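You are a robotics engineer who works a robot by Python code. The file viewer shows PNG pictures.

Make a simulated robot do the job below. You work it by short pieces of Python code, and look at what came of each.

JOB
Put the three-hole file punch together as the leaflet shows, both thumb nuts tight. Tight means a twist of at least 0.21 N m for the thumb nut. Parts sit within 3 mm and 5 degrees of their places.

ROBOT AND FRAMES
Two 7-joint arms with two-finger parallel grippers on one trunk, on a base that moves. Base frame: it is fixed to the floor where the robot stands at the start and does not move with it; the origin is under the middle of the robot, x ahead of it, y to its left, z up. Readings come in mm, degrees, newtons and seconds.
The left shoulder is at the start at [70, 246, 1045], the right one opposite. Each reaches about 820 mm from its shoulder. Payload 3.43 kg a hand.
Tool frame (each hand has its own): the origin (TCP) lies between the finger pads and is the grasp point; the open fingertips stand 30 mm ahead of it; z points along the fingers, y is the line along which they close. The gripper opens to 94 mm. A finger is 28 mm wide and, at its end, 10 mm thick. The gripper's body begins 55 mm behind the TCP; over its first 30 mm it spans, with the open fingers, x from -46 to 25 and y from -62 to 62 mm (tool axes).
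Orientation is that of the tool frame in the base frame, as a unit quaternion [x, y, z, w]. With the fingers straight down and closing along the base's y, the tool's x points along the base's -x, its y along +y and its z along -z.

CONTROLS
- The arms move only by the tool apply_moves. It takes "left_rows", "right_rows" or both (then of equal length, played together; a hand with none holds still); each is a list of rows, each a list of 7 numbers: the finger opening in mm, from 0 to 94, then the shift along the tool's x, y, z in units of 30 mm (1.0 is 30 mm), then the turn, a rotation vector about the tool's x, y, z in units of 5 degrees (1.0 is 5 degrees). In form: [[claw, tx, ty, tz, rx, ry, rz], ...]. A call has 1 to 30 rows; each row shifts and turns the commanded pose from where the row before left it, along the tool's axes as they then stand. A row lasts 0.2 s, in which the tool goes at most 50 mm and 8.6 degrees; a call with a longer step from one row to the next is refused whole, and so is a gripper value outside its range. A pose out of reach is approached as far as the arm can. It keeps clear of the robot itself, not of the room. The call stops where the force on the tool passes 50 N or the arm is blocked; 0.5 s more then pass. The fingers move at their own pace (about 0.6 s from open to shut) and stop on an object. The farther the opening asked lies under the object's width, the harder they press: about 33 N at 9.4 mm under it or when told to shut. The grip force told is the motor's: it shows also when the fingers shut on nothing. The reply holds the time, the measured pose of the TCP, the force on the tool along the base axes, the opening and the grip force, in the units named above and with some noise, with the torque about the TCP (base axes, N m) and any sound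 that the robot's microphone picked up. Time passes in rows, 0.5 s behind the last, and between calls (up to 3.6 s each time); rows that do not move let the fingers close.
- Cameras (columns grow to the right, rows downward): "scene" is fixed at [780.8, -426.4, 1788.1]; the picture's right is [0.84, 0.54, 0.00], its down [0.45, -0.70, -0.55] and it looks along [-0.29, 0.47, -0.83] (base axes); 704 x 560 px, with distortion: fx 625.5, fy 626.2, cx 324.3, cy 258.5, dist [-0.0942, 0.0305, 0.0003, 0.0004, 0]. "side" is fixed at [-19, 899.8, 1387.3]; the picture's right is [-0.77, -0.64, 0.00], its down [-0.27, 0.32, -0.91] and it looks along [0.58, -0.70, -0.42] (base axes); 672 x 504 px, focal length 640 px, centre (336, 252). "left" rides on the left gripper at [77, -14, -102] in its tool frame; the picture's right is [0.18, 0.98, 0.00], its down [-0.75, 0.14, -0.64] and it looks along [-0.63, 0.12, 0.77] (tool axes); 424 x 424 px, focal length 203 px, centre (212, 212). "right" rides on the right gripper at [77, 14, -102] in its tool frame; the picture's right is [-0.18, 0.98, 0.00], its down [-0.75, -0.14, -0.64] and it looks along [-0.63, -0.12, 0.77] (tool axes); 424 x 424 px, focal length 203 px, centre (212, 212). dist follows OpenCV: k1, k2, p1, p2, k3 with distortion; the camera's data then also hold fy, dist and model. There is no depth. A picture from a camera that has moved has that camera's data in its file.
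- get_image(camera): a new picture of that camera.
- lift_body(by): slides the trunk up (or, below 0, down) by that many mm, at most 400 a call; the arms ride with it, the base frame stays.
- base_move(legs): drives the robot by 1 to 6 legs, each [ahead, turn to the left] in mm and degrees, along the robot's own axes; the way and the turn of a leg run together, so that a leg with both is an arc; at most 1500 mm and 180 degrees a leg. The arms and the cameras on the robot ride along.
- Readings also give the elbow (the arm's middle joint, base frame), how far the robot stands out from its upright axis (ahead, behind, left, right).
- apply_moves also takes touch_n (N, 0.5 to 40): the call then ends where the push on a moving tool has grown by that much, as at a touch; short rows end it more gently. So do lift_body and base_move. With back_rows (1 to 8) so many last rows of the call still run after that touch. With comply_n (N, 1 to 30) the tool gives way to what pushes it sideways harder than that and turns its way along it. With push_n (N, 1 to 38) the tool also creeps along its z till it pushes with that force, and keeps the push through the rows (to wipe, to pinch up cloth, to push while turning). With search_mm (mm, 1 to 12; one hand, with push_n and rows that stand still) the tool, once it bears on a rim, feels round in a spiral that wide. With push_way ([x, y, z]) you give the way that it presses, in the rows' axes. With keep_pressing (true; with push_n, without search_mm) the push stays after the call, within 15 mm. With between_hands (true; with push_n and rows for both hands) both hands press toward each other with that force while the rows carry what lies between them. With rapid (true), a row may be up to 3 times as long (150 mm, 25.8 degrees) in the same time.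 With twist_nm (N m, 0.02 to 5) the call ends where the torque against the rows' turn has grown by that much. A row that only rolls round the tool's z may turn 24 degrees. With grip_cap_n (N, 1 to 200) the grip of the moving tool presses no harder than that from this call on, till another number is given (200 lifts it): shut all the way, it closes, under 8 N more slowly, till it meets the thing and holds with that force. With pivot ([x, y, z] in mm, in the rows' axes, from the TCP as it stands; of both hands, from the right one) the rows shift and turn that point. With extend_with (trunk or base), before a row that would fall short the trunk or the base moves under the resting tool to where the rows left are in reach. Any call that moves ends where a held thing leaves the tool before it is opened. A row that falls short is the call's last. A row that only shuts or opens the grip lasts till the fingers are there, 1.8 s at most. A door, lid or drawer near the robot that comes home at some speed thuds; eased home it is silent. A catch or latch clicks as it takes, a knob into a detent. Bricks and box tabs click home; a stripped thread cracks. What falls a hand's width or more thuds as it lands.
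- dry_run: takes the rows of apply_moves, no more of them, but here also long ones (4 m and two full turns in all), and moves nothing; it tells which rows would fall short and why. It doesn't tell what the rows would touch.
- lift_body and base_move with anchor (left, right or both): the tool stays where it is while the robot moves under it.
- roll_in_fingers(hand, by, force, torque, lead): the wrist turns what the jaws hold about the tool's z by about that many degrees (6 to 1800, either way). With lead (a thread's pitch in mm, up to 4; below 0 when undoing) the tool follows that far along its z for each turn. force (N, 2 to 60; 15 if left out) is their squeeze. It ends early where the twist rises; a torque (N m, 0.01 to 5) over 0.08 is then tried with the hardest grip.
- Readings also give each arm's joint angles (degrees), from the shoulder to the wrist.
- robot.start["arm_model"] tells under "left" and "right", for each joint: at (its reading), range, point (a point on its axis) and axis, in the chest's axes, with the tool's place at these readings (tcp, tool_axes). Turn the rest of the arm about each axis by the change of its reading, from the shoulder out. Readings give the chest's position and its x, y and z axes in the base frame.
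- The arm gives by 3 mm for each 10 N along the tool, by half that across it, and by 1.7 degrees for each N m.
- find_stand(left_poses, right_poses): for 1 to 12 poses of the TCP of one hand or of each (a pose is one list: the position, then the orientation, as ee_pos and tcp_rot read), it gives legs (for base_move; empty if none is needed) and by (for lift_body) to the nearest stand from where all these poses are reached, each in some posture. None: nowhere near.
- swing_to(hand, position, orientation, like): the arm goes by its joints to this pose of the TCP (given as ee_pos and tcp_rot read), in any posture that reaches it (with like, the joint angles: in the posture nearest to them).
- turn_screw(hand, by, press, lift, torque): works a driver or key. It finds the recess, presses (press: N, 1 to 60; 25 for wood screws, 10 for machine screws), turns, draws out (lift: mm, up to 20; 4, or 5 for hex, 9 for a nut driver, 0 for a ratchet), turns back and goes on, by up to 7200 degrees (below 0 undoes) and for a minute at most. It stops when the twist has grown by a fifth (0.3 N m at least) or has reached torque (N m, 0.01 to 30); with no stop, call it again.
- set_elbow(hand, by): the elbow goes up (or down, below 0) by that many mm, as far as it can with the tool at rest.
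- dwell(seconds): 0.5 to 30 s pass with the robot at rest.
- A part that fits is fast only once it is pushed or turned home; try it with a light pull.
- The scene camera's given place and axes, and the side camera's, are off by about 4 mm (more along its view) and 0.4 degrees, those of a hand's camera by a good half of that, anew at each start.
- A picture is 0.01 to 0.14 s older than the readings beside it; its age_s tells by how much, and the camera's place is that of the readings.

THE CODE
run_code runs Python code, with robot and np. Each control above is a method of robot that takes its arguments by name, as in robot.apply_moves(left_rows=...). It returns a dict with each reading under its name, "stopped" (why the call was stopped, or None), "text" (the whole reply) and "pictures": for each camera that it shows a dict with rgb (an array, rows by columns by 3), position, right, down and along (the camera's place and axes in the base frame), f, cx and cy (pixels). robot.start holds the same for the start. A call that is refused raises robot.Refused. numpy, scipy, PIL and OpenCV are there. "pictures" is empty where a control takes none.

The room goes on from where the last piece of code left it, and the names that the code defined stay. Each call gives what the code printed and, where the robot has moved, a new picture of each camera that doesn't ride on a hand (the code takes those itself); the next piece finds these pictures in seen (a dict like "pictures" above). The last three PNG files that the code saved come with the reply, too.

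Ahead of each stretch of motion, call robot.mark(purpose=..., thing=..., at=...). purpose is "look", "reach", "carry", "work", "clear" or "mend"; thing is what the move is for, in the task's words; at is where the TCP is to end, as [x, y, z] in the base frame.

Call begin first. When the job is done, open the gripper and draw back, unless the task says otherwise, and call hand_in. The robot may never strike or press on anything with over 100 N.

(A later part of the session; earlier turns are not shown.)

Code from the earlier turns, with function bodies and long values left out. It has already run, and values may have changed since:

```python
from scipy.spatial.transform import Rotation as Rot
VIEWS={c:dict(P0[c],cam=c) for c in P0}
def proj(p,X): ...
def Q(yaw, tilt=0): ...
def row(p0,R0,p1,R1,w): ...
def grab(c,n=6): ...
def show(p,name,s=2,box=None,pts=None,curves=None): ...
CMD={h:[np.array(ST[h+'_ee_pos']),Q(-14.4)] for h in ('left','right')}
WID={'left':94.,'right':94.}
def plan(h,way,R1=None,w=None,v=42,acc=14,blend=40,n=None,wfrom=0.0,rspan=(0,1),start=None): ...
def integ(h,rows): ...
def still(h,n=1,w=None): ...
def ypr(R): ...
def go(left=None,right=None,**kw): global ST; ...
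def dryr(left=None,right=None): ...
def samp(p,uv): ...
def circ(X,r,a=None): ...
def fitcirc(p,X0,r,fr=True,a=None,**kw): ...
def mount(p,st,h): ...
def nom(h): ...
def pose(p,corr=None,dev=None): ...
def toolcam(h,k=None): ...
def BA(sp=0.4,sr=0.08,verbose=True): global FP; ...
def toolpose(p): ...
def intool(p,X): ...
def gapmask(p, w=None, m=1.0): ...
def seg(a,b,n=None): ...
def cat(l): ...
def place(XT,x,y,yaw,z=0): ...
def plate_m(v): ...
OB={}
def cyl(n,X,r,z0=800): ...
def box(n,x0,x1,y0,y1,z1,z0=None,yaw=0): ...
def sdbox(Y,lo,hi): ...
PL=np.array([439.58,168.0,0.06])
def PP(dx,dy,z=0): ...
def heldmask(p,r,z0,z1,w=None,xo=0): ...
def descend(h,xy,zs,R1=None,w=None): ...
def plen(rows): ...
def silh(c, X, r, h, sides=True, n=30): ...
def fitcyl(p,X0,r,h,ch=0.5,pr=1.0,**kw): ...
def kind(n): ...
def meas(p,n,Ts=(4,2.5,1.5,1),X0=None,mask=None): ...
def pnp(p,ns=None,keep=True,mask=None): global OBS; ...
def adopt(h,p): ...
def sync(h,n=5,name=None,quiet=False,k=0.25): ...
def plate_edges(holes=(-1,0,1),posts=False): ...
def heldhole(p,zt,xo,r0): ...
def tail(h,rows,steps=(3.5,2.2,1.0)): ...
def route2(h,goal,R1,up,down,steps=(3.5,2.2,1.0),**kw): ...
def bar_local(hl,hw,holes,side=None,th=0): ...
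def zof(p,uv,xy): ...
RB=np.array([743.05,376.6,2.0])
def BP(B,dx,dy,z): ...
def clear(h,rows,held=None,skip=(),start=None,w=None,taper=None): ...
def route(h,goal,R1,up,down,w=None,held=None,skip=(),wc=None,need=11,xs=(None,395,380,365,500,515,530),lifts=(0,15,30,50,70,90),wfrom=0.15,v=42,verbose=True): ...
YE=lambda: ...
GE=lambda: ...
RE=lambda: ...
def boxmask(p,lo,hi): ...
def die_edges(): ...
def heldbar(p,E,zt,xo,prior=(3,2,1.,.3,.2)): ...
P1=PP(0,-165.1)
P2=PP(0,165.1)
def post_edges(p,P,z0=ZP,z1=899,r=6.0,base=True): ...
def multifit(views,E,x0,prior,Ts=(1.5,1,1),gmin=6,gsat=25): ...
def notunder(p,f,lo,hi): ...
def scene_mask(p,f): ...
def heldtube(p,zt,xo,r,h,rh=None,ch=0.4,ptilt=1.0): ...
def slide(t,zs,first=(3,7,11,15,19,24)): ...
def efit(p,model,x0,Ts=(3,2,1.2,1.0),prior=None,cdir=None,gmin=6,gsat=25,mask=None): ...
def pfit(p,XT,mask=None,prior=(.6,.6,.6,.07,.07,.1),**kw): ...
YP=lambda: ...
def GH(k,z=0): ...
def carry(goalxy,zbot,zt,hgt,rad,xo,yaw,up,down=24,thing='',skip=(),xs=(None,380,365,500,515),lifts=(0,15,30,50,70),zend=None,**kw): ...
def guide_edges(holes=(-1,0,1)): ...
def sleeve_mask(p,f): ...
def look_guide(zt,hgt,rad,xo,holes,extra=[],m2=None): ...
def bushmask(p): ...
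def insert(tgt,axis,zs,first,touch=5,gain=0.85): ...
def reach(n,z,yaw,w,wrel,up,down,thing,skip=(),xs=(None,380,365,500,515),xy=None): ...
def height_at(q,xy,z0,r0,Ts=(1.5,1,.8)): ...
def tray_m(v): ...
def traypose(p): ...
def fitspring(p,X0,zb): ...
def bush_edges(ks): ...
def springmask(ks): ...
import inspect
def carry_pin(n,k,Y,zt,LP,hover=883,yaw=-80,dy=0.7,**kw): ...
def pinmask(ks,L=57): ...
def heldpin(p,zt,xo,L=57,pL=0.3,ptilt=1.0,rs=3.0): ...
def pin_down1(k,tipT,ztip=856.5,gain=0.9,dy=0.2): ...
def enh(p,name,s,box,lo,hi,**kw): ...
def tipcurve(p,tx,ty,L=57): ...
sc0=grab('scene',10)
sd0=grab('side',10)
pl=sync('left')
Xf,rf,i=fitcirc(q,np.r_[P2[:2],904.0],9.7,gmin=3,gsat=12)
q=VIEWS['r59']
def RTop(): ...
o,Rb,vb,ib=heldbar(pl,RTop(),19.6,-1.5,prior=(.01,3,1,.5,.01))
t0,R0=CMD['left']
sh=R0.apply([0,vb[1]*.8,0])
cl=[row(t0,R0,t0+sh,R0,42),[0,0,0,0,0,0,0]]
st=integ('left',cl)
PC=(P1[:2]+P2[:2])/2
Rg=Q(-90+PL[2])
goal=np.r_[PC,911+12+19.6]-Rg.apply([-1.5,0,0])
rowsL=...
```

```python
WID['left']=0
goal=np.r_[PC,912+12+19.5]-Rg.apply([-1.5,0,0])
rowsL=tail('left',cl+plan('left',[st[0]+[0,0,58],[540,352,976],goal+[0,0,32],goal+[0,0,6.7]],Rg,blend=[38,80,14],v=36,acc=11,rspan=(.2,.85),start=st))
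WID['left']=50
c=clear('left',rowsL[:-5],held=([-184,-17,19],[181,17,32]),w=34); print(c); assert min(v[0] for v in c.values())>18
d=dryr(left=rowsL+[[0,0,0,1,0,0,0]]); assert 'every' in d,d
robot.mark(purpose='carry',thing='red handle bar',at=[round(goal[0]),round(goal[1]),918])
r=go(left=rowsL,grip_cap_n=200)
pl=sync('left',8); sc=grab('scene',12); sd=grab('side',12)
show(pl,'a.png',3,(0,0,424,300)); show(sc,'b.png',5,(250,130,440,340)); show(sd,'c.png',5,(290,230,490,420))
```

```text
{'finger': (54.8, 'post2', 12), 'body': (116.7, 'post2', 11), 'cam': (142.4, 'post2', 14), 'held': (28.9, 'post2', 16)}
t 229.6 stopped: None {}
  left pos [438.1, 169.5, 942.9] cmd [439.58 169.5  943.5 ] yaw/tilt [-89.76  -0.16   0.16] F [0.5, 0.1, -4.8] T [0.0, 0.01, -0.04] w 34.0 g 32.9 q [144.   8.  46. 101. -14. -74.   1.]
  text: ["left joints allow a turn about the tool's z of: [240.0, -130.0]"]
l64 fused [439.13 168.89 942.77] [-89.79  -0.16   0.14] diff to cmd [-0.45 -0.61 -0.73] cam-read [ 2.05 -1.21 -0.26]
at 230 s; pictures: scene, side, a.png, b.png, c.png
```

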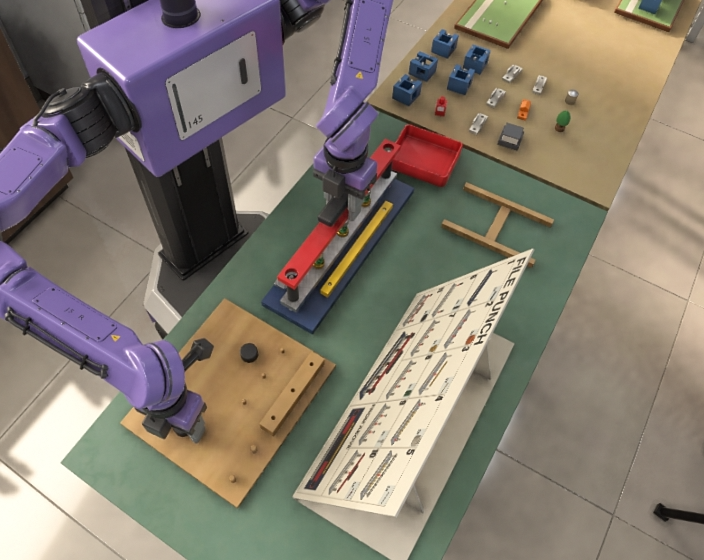

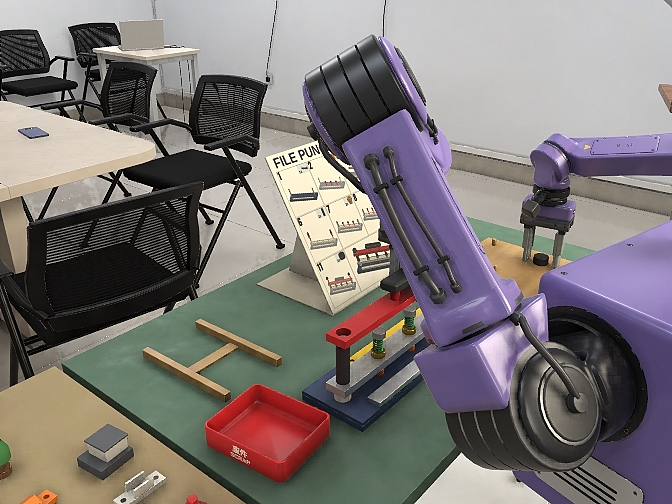

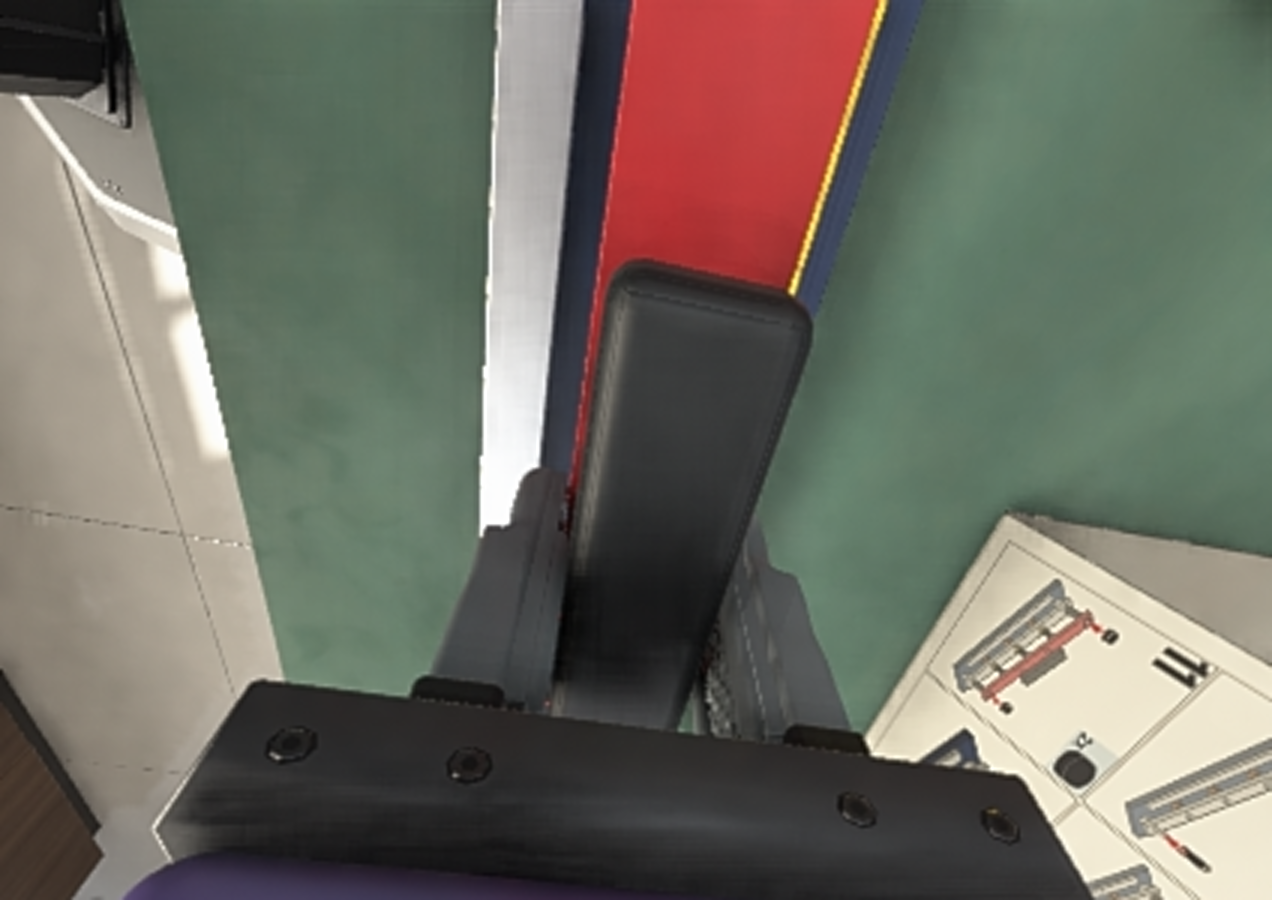

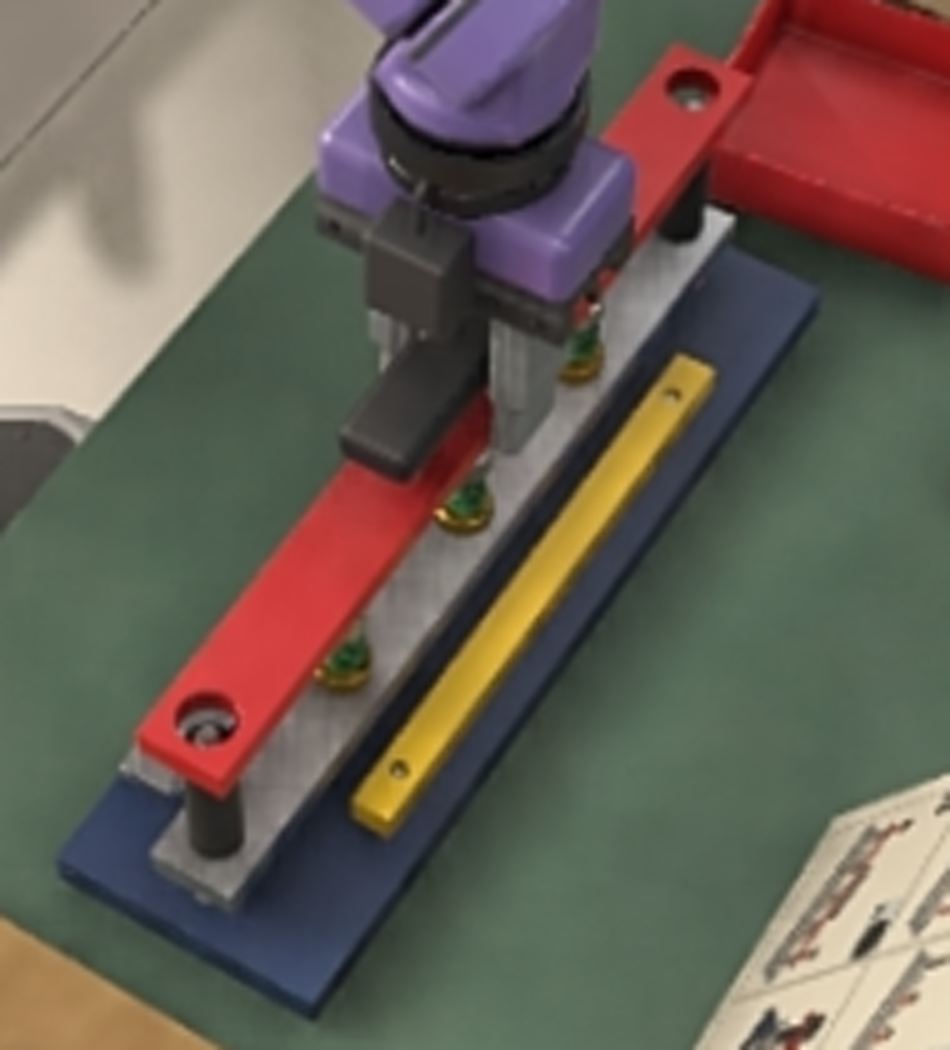

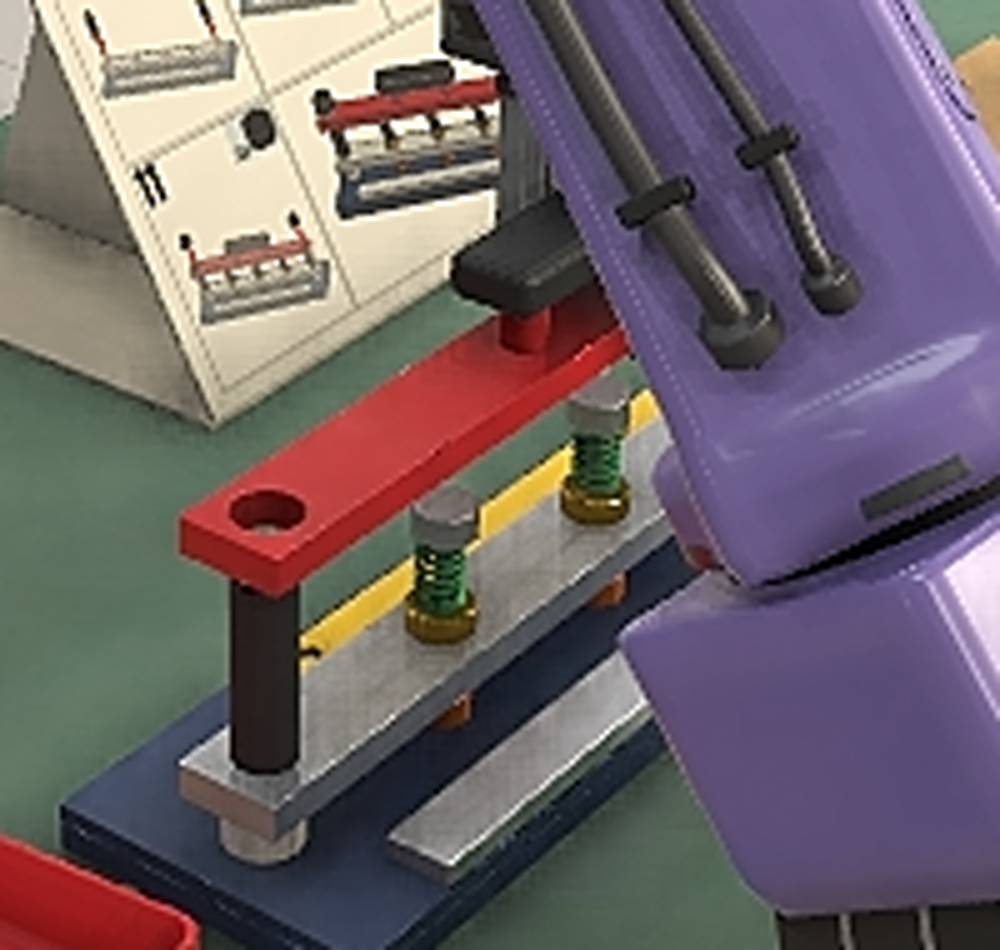

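```python
def mk_sc(X): return (((X[:,1]<-85)|(X[:,1]>135))&~((X[:,1]>150)&(X[:,0]>12))).astype(float)
def mk_sd(X): return (X[:,1]>72).astype(float)
def fitred(sc,sd,x0,prior=(3,3,3,1,1)):
    x,Rb,cv_=multifit([(sc,mk_sc),(sd,mk_sd)],RE(),x0,prior,Ts=(2,1.5,1,1))
    H1=Rb.apply([0,-165,0])+x[:3]; H2=Rb.apply([0,165,0])+x[:3]; print(' red',x,'H1',H1,'H2',H2); return x,Rb,cv_,H1,H2
x,Rb,cv_,H1,H2=fitred(sc,sd,np.array([439.2,167.4,923.2,.2,0]))
print(P1,P2)
show(sc,'a.png',12,(270,255,330,305),curves=[cv_[0],silh(pose(sc)[1],np.r_[P1[:2],904.3],9.85,60.6)[0]])
show(sc,'b.png',12,(360,132,420,185),curves=[cv_[0],silh(pose(sc)[1],np.r_[P2[:2],904.3],9.85,60.6)[0]])
show(sd,'c.png',10,(318,290,410,400),curves=[cv_[1],silh(pose(sd)[1],np.r_[P2[:2],904.3],9.85,60.6)[0]])
# lateral position of sleeves in the fixed cameras
def latfit(q,P_,z0,z1,r=9.85):
    c=pose(q)[1]; d=c[:2]-P_[:2]; u=np.array([-d[1],d[0]])/np.linalg.norm(d)
    v,i=efit(q,lambda v:post_edges(q,P_[:2]+v[0]*u,z0,z1,v[1],False),[0,r],Ts=(1.5,1,1)); return u.round(2),v,round(i['rms'],2),i['n']
print('sc P1',latfit(sc0,P1,846,900),'sc P2',latfit(sc0,P2,846,900),'sd P2',latfit(sd,P2,846,888),'sd0 P1',latfit(sd0,P1,860,900))
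# hand camera
mk=notunder(pl,boxmask(pl,[-184,-17,-14],[181,17,32]),[465.5,48,815],[481.5,288,829.2])
i=pfit(pl,cat([plate_edges(()),YP()]),mk,gmin=3,gsat=12); print(toolpose(pl)[0],ypr(toolpose(pl)[1]))
o,Rb2,vb,ib=heldbar(pl,RTop(),19.45,-1.5,prior=(.01,3,1,.3,.01))
```

```text
red [439.46 167.61 923.47   0.25   0.1 ] H1 [440.19   2.61 923.19] H2 [438.72 332.6  923.75]
[439.75   2.9    0.  ] [439.41 333.1    0.  ]
sc P1 (array([0.78, 0.62]), array([0.04, 9.85]), 0.21, 78) sc P2 (array([0.91, 0.41]), array([-0.2,  9.3]), 0.14, 80) sd P2 (array([-0.78, -0.63]), array([0.37, 9.63]), 0.08, 80) sd0 P1 (array([-0.89, -0.46]), array([0.46, 9.7 ]), 0.17, 80)
 pfit dev [ 0.31  0.    0.07  0.   -0.02  0.03] rms 0.22 107
[439.5  168.91 942.84] [-89.76  -0.14   0.14]
 held bar [-1.5   0.05  0.05 19.26  0.  ] 0.25 65 centre [439.51 167.45 923.57] yaw/pitch/roll [0.19 0.14 0.14]
at 230 s; pictures: a.png, b.png, c.png
```

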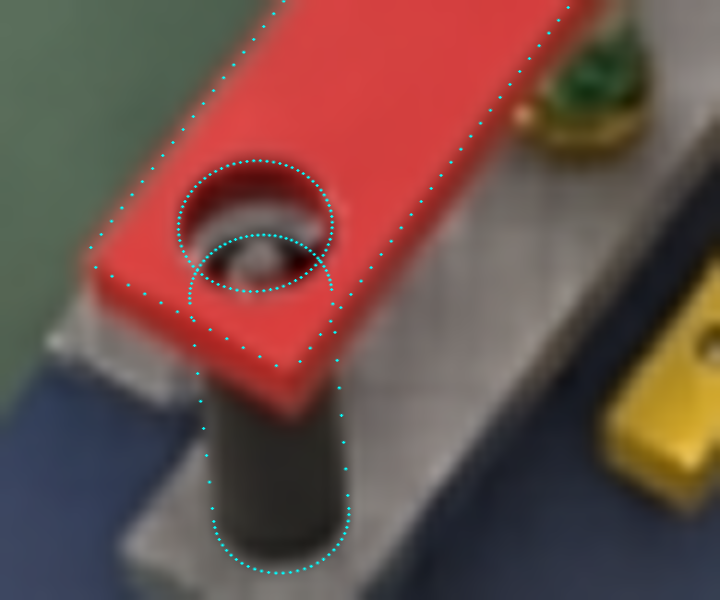

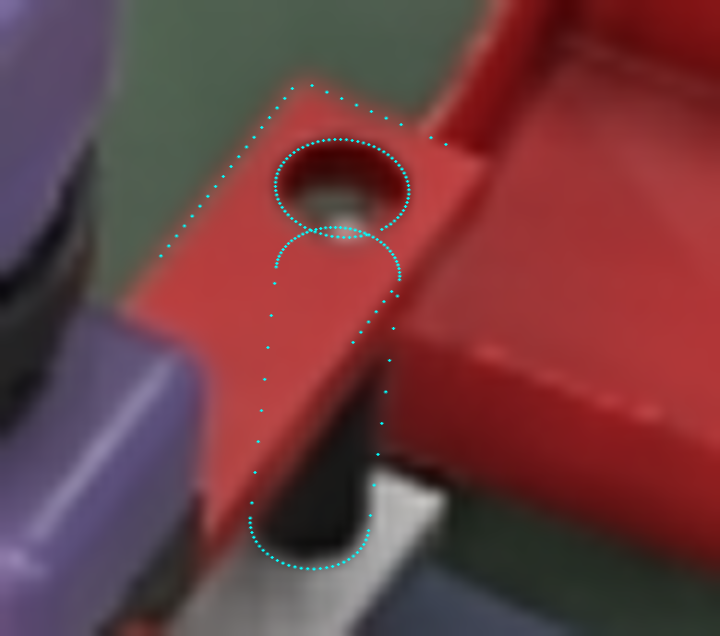

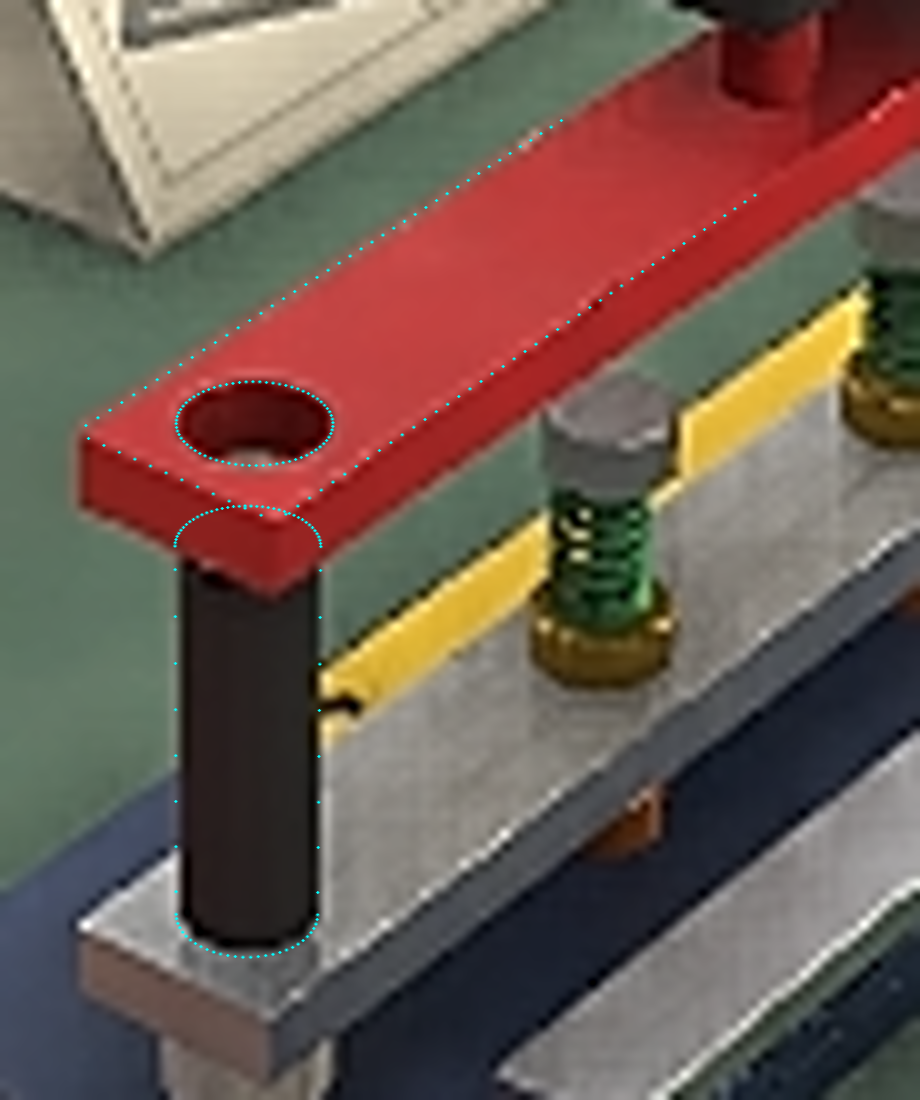

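```python
tl,Rl_=adopt('left',pl); Rc=CMD['left'][1]
R1=Rot.from_euler('z',-0.15,degrees=True)*Rc
r=go(left=descend('left',tl[:2]+[0.05,0.15],[tl[2]-1.5,tl[2]-3,tl[2]-4.3],R1),touch_n=6)
def lookred(x0):
    global pl,sc,sd
    pl=sync('left',8); sc=grab('scene',12); sd=grab('side',12)
    x,Rb,cv_,H1,H2=fitred(sc,sd,x0)
    mk=notunder(pl,boxmask(pl,[-184,-17,-14],[181,17,32]),[465.5,48,815],[481.5,288,829.2])
    i=pfit(pl,cat([plate_edges(()),YP()]),mk,gmin=3,gsat=12); print(toolpose(pl)[0],ypr(toolpose(pl)[1]))
    o,Rb2,vb,ib=heldbar(pl,RTop(),19.3,-1.5,prior=(.01,3,1,.3,.01)); adopt('left',pl)
    show(sc,'a.png',12,(270,255,330,305),curves=[cv_[0]]); show(sd,'c.png',10,(318,290,410,400),curves=[cv_[1]])
    return x,o,Rb2
x,o,Rb2=lookred(x-[0,0,4.3,.15,0])
```

```text
t 230.6 stopped: None {}
  left pos [440.2, 169.0, 937.2] cmd [439.55 169.06 938.54] yaw/tilt [-90.08  -0.16   0.16] F [0.8, -0.1, -5.3] T [0.02, -0.02, 0.01] w 34.0 g 32.1 q [143.   8.  46. 101. -15. -73.   0.]
  text: ["left joints allow a turn about the tool's z of: [240.0, -130.0]"]
l65 fused [439.73 169.15 937.25] [-90.18  -0.18   0.14] diff to cmd [ 0.19  0.1  -1.28] cam-read [-0.93  0.3   0.11]
 red [439.62 168.09 919.14  -0.08   0.03] H1 [439.4    3.09 919.06] H2 [439.83 333.09 919.21]
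 pfit dev [-0.17 -0.    0.27 -0.    0.01  0.  ] rms 0.24 104
[439.54 169.15 937.52] [-90.18  -0.19   0.14]
 held bar [-1.5   0.05  0.04 19.3  -0.  ] 0.25 64 centre [439.52 167.7  918.22] yaw/pitch/roll [-0.23  0.14  0.19]
at 231 s; pictures: scene, side, a.png, c.png
```

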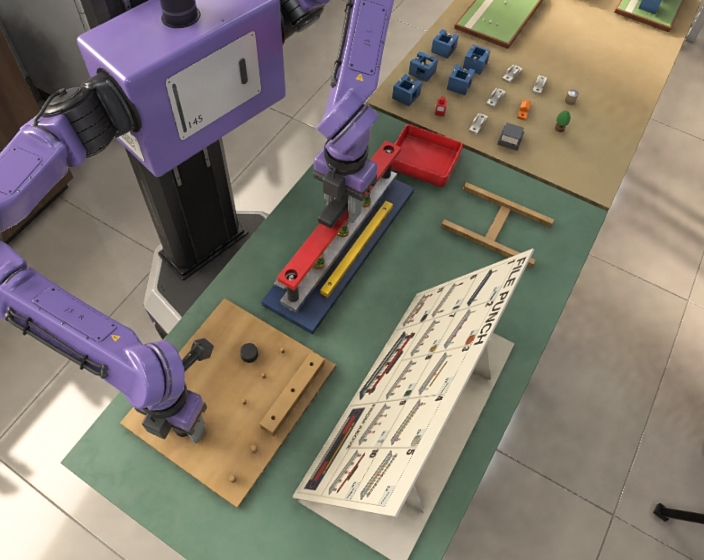

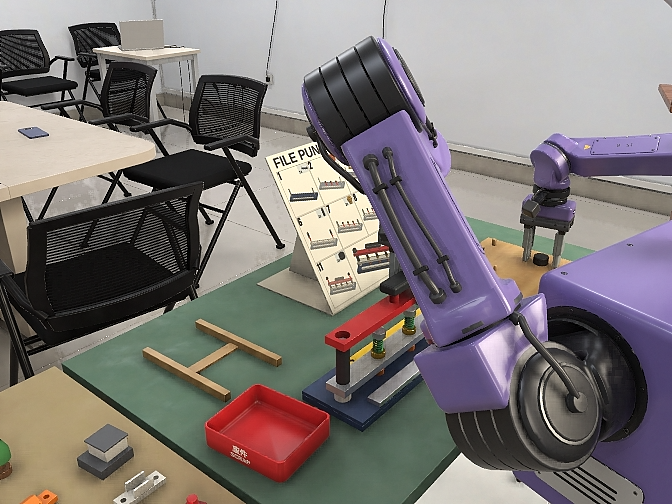

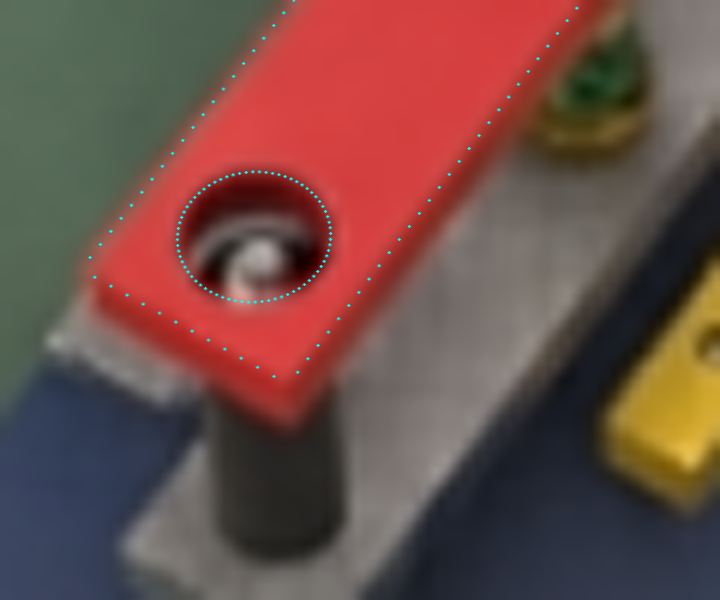

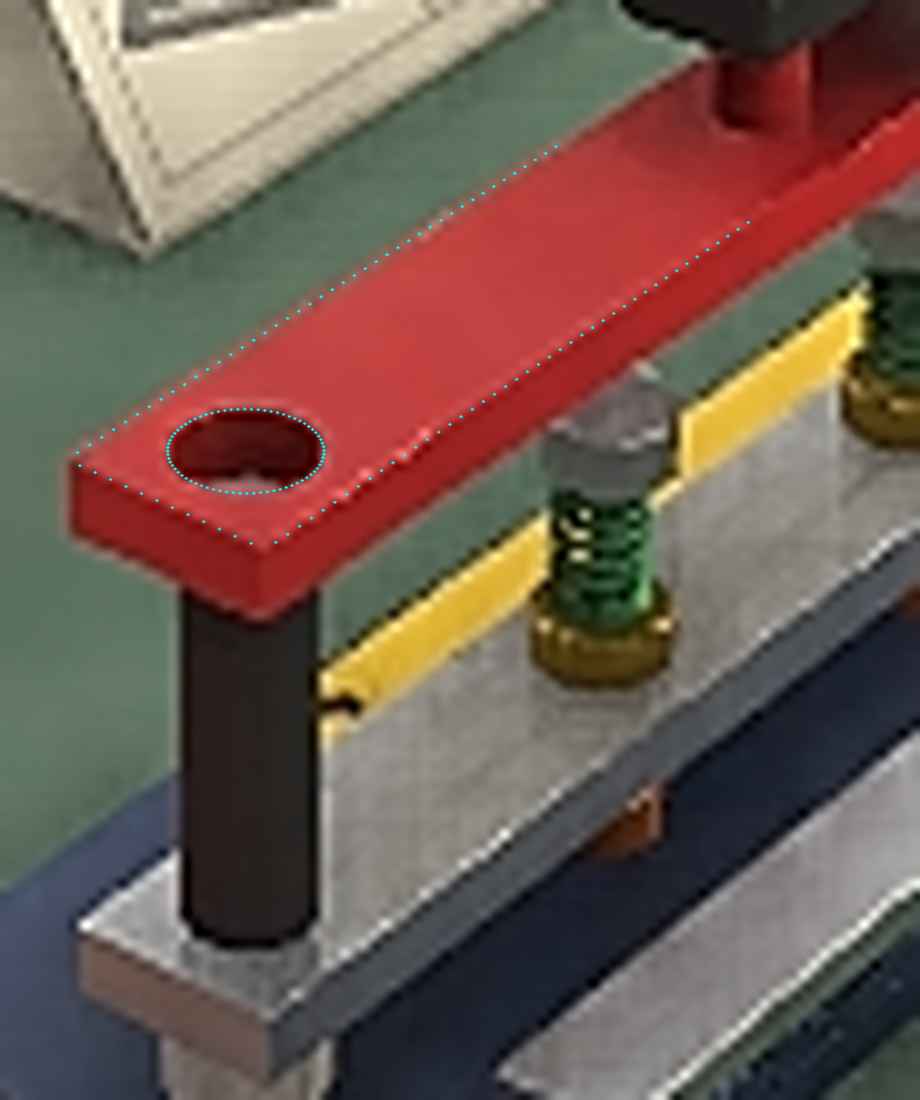

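```python
tl=CMD['left'][0]; R1=Rot.from_euler('z',0.1,degrees=True)*CMD['left'][1]
zs=886.6+12+19.3
zz=[tl[2]-d for d in (0.5,1.3,2.3,3.5,5,7.5,11,14.5)]+[zs+2,zs,zs-2,zs-4]; print(zz)
r=go(left=descend('left',tl[:2]+[0.0,0.0],zz,R1),touch_n=8)
x0=x.copy(); x0[2]=r['left_ee_pos'][2]-19.3; x0[3]=0.05
x,o,Rb2=lookred(x0)
```

```text
[np.float64(937.0178540694003), np.float64(936.2178540694003), np.float64(935.2178540694003), np.float64(934.0178540694003), np.float64(932.5178540694003), np.float64(930.0178540694003), np.float64(926.5178540694003), np.float64(923.0178540694003), 919.9, 917.9, 915.9, 913.9]
t 233.3 stopped: None {}
  left pos [438.6, 168.6, 918.0] cmd [439.54 169.15 913.9 ] yaw/tilt [-90.16   0.     0.  ] F [1.1, -0.6, 2.1] T [0.01, -0.04, 0.01] w 34.0 g 33.1 q [142.   7.  45. 102. -18. -69.  -0.]
  text: ["left joints allow a turn about the tool's z of: [240.0, -120.0]"]
l66 fused [438.72 169.23 918.02] [-90.27  -0.04   0.06] diff to cmd [-0.82  0.09  4.12] cam-read [0.25 1.27 0.04]
 red [438.6  168.64 898.59  -0.21   0.13] H1 [438.     3.64 898.2 ] H2 [439.2  333.63 898.97]
 pfit dev [-0.07 -0.    0.25 -0.    0.01  0.01] rms 0.22 97
[438.65 169.23 918.27] [-90.26  -0.05   0.06]
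 held bar [-1.5   0.22 -0.1  19.26 -0.  ] 0.34 68 centre [438.85 167.75 899.  ] yaw/pitch/roll [-0.17  0.06  0.05]
at 233 s; pictures: scene, side, a.png, c.png
```

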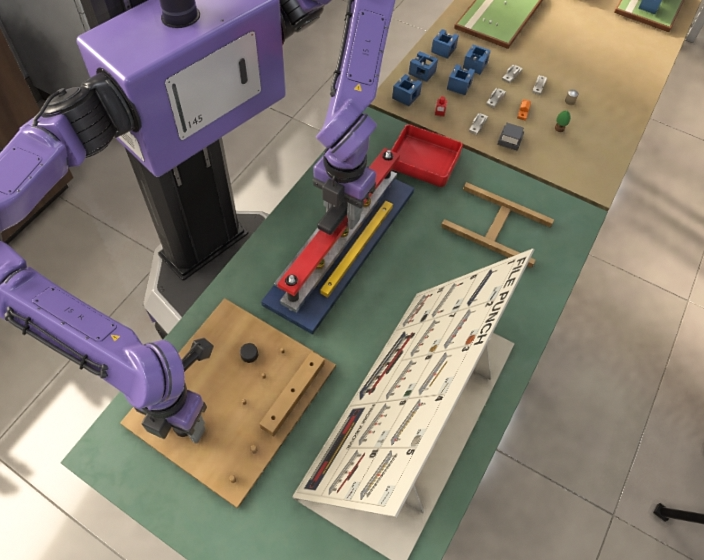

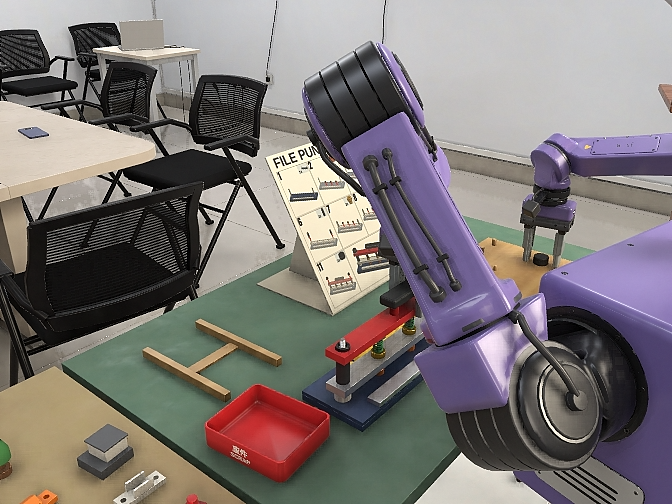

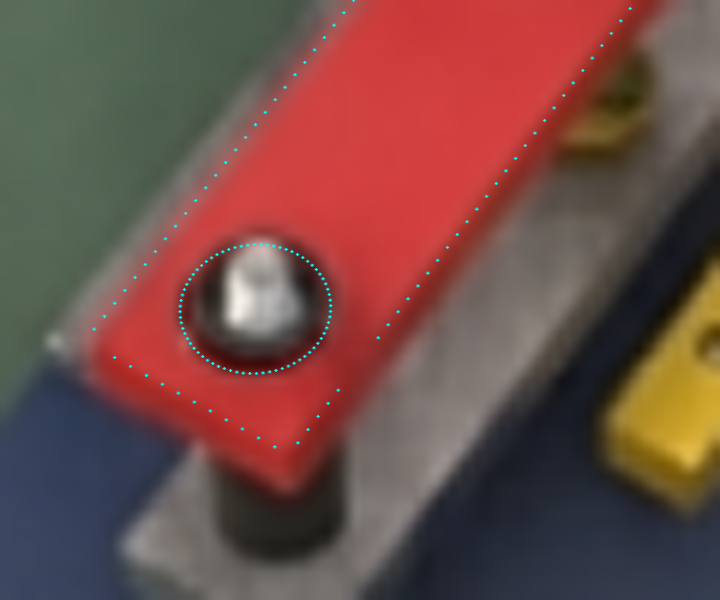

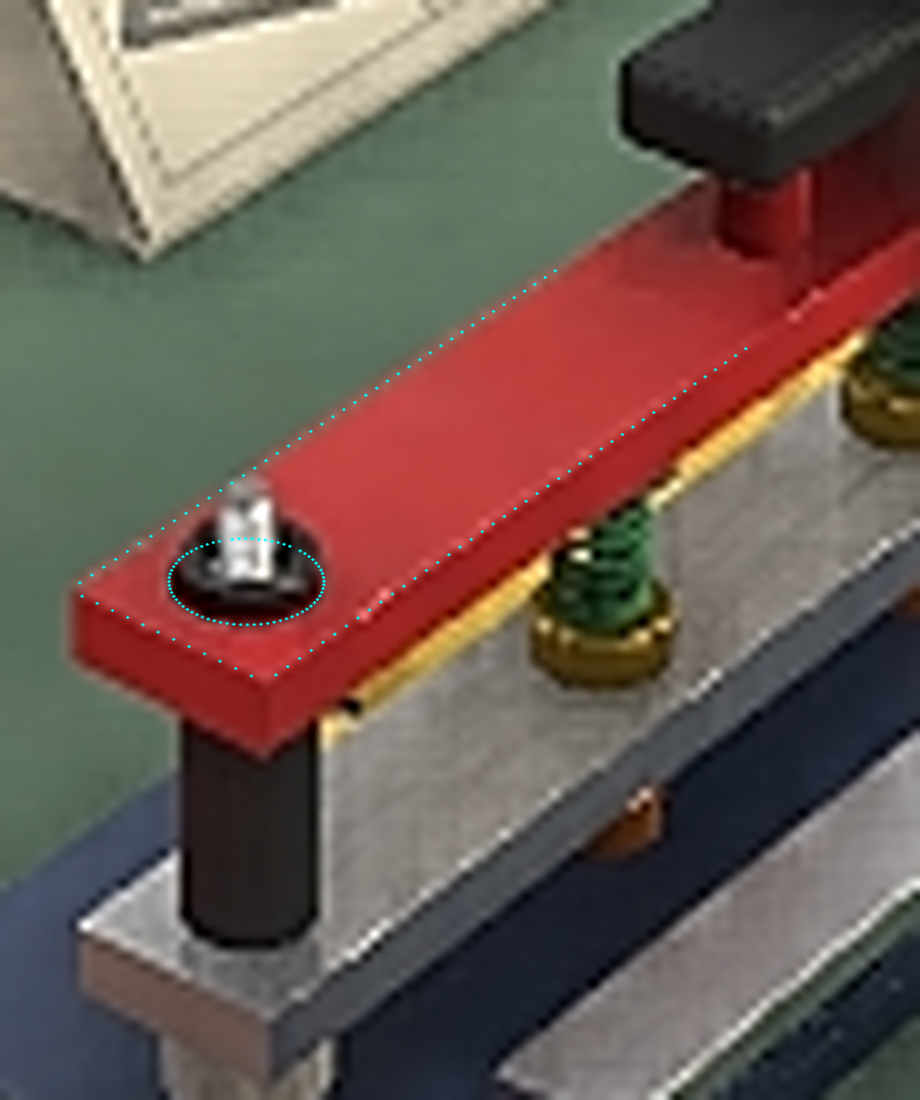

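```python
RC=np.array([439.0,168.0])
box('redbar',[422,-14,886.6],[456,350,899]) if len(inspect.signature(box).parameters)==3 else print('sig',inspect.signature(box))
```

```text
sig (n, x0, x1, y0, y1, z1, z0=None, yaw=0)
at 233 s; pictures: none, as the robot has not moved
```

```python
box('redbar',422,456,-14,350,899,887); box('handle2',425,453,103,233,931.5,918)
t0=CMD['left'][0].copy(); t0[2]-=2.0; CMD['left'][0]=t0
WID['left']=54
gl=np.array([520,570,1005.])
rows=still('left',1)+plan('left',[t0+[0,0,80],gl],None,blend=[36],v=42,acc=13)
c=clear('left',rows); print(c)
d=dryr(left=rows); assert 'every' in d,d
assert min(v[0] for v in c.values())>5
robot.mark(purpose='clear',thing='red handle bar',at=[520,570,1005])
r=go(left=rows)
sc=grab('scene',12); sd=grab('side',12)
x,Rb,cv_,H1,H2=fitred(sc,sd,np.array([439,168,898.8,0,0]))
show(sc,'b.png',5,(250,130,440,340)); show(sd,'c.png',5,(290,230,490,420))
```

```text
{'finger': (9.6, 'redbar', 0), 'body': (39.7, 'handle2', 0), 'cam': (64.6, 'handle2', 0)}
t 237.6 stopped: None {}
  left pos [517.5, 569.2, 1004.1] cmd [ 520.  570. 1005.] yaw/tilt [-90.    -0.16   0.16] F [0.0, 0.1, -0.6] T [-0.02, -0.03, -0.01] w 54.3 g 0.0 q [ 154.   81.   45.  106.  -26. -135.   -2.]
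  text: ["left joints allow a turn about the tool's z of: [170.0, -180.0]"]
 red [439.01 168.47 898.59  -0.15   0.  ] H1 [438.59   3.47 898.58] H2 [439.43 333.47 898.6 ]
at 238 s; pictures: scene, side, b.png, c.png
```

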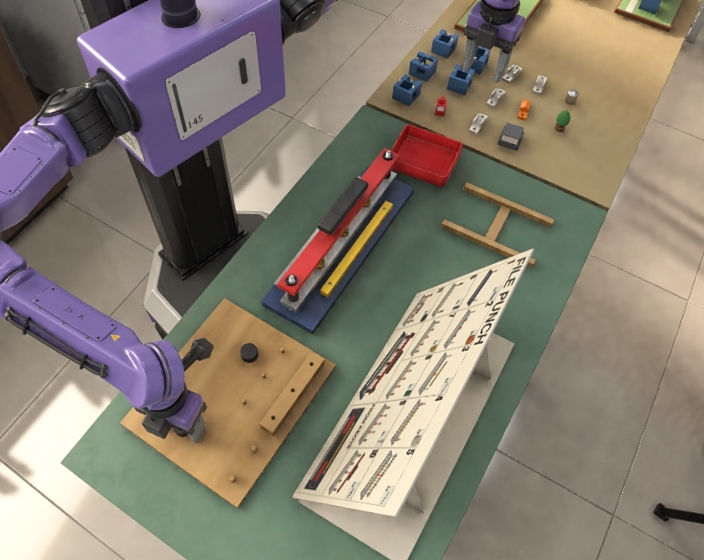

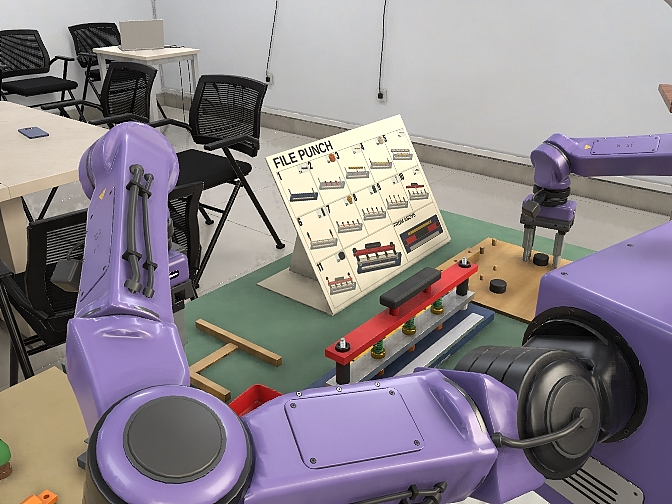

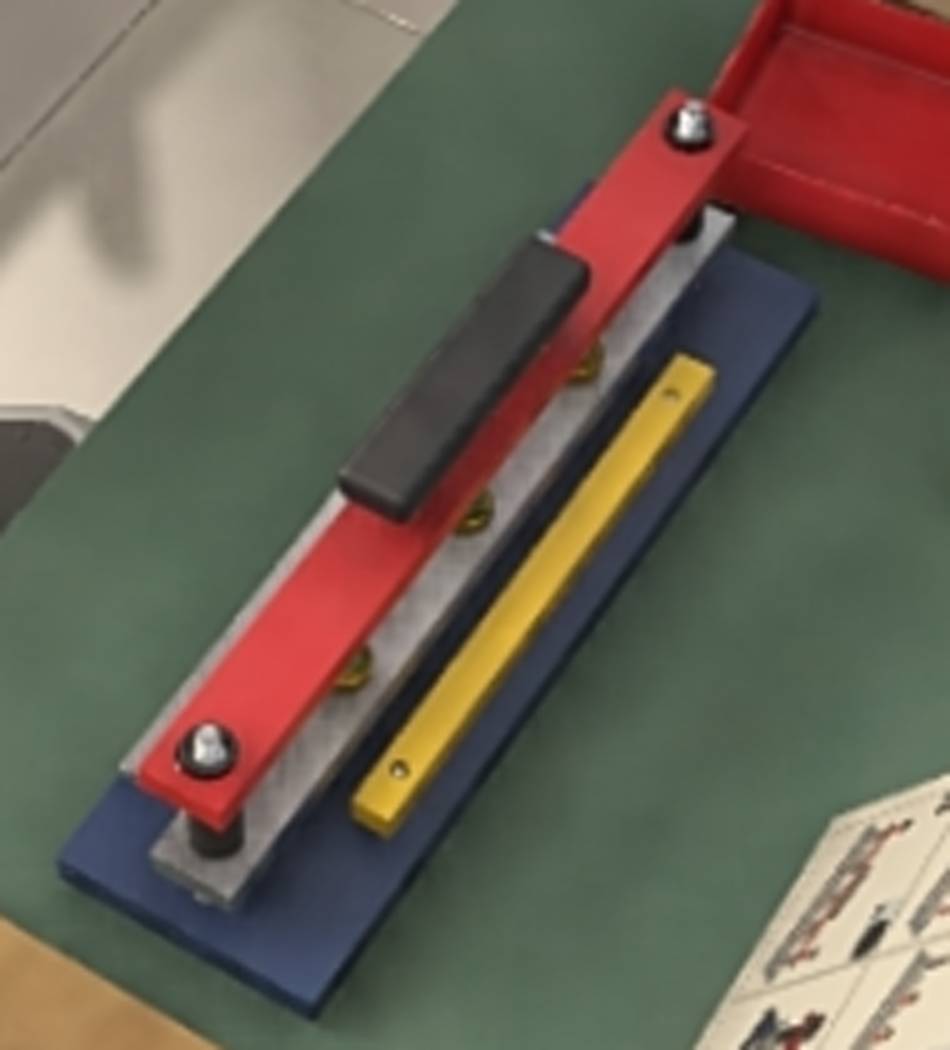

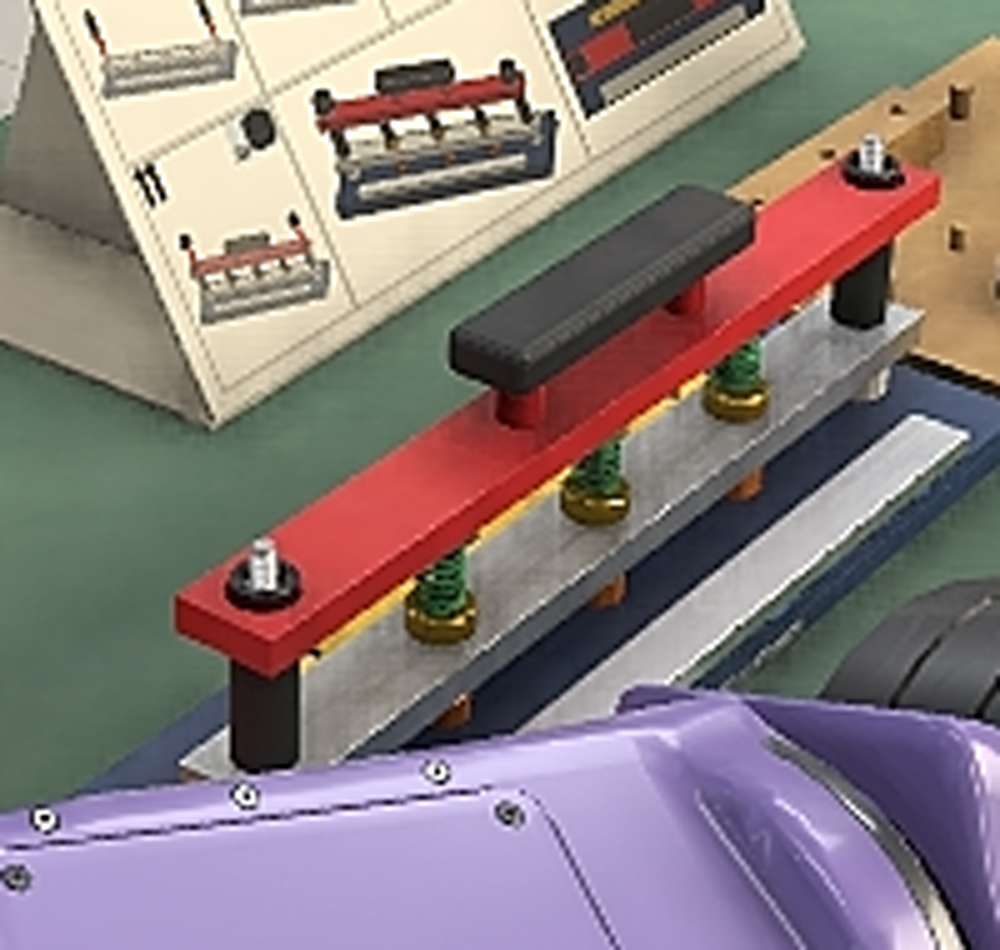

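```python
def fitz(q,P_,z0,r0):
    c=pose(q)[1]; d=c[:2]-P_[:2]; a0=np.arctan2(d[1],d[0])
    v,i=efit(q,lambda v:circ([P_[0],P_[1],v[0]],r0,a0+np.pi+np.r_[np.linspace(-1.3,-.55,10),np.linspace(.55,1.3,10)]),[z0],Ts=(1.5,1,1)); return v,i['rms'],i['n']
print(fitz(sd,P2,902.5,9.7),fitz(sd,P1,902.5,9.7),fitz(sc,P1,902.5,9.7),fitz(sc,P2,902.5,9.7))
for nm,P_,bx in (('a.png',P2,(326,330,360,360)),('b.png',P1,(447,250,481,280))):
    show(sd,nm,26,bx,curves=[circ(np.r_[P_[:2],902.3],9.7)[0],circ(np.r_[P_[:2],912.5],3.5)[0]])
show(sd,'c.png',14,(312,235,410,298))
```

```text
(array([902.86]), 0.173699213602221, 20) (array([903.53]), 0.1607664228879347, 20) (array([904.18]), 0.20054885222107627, 20) (array([901.64]), 0.47866870330596395, 20)
at 238 s; pictures: a.png, b.png, c.png
```

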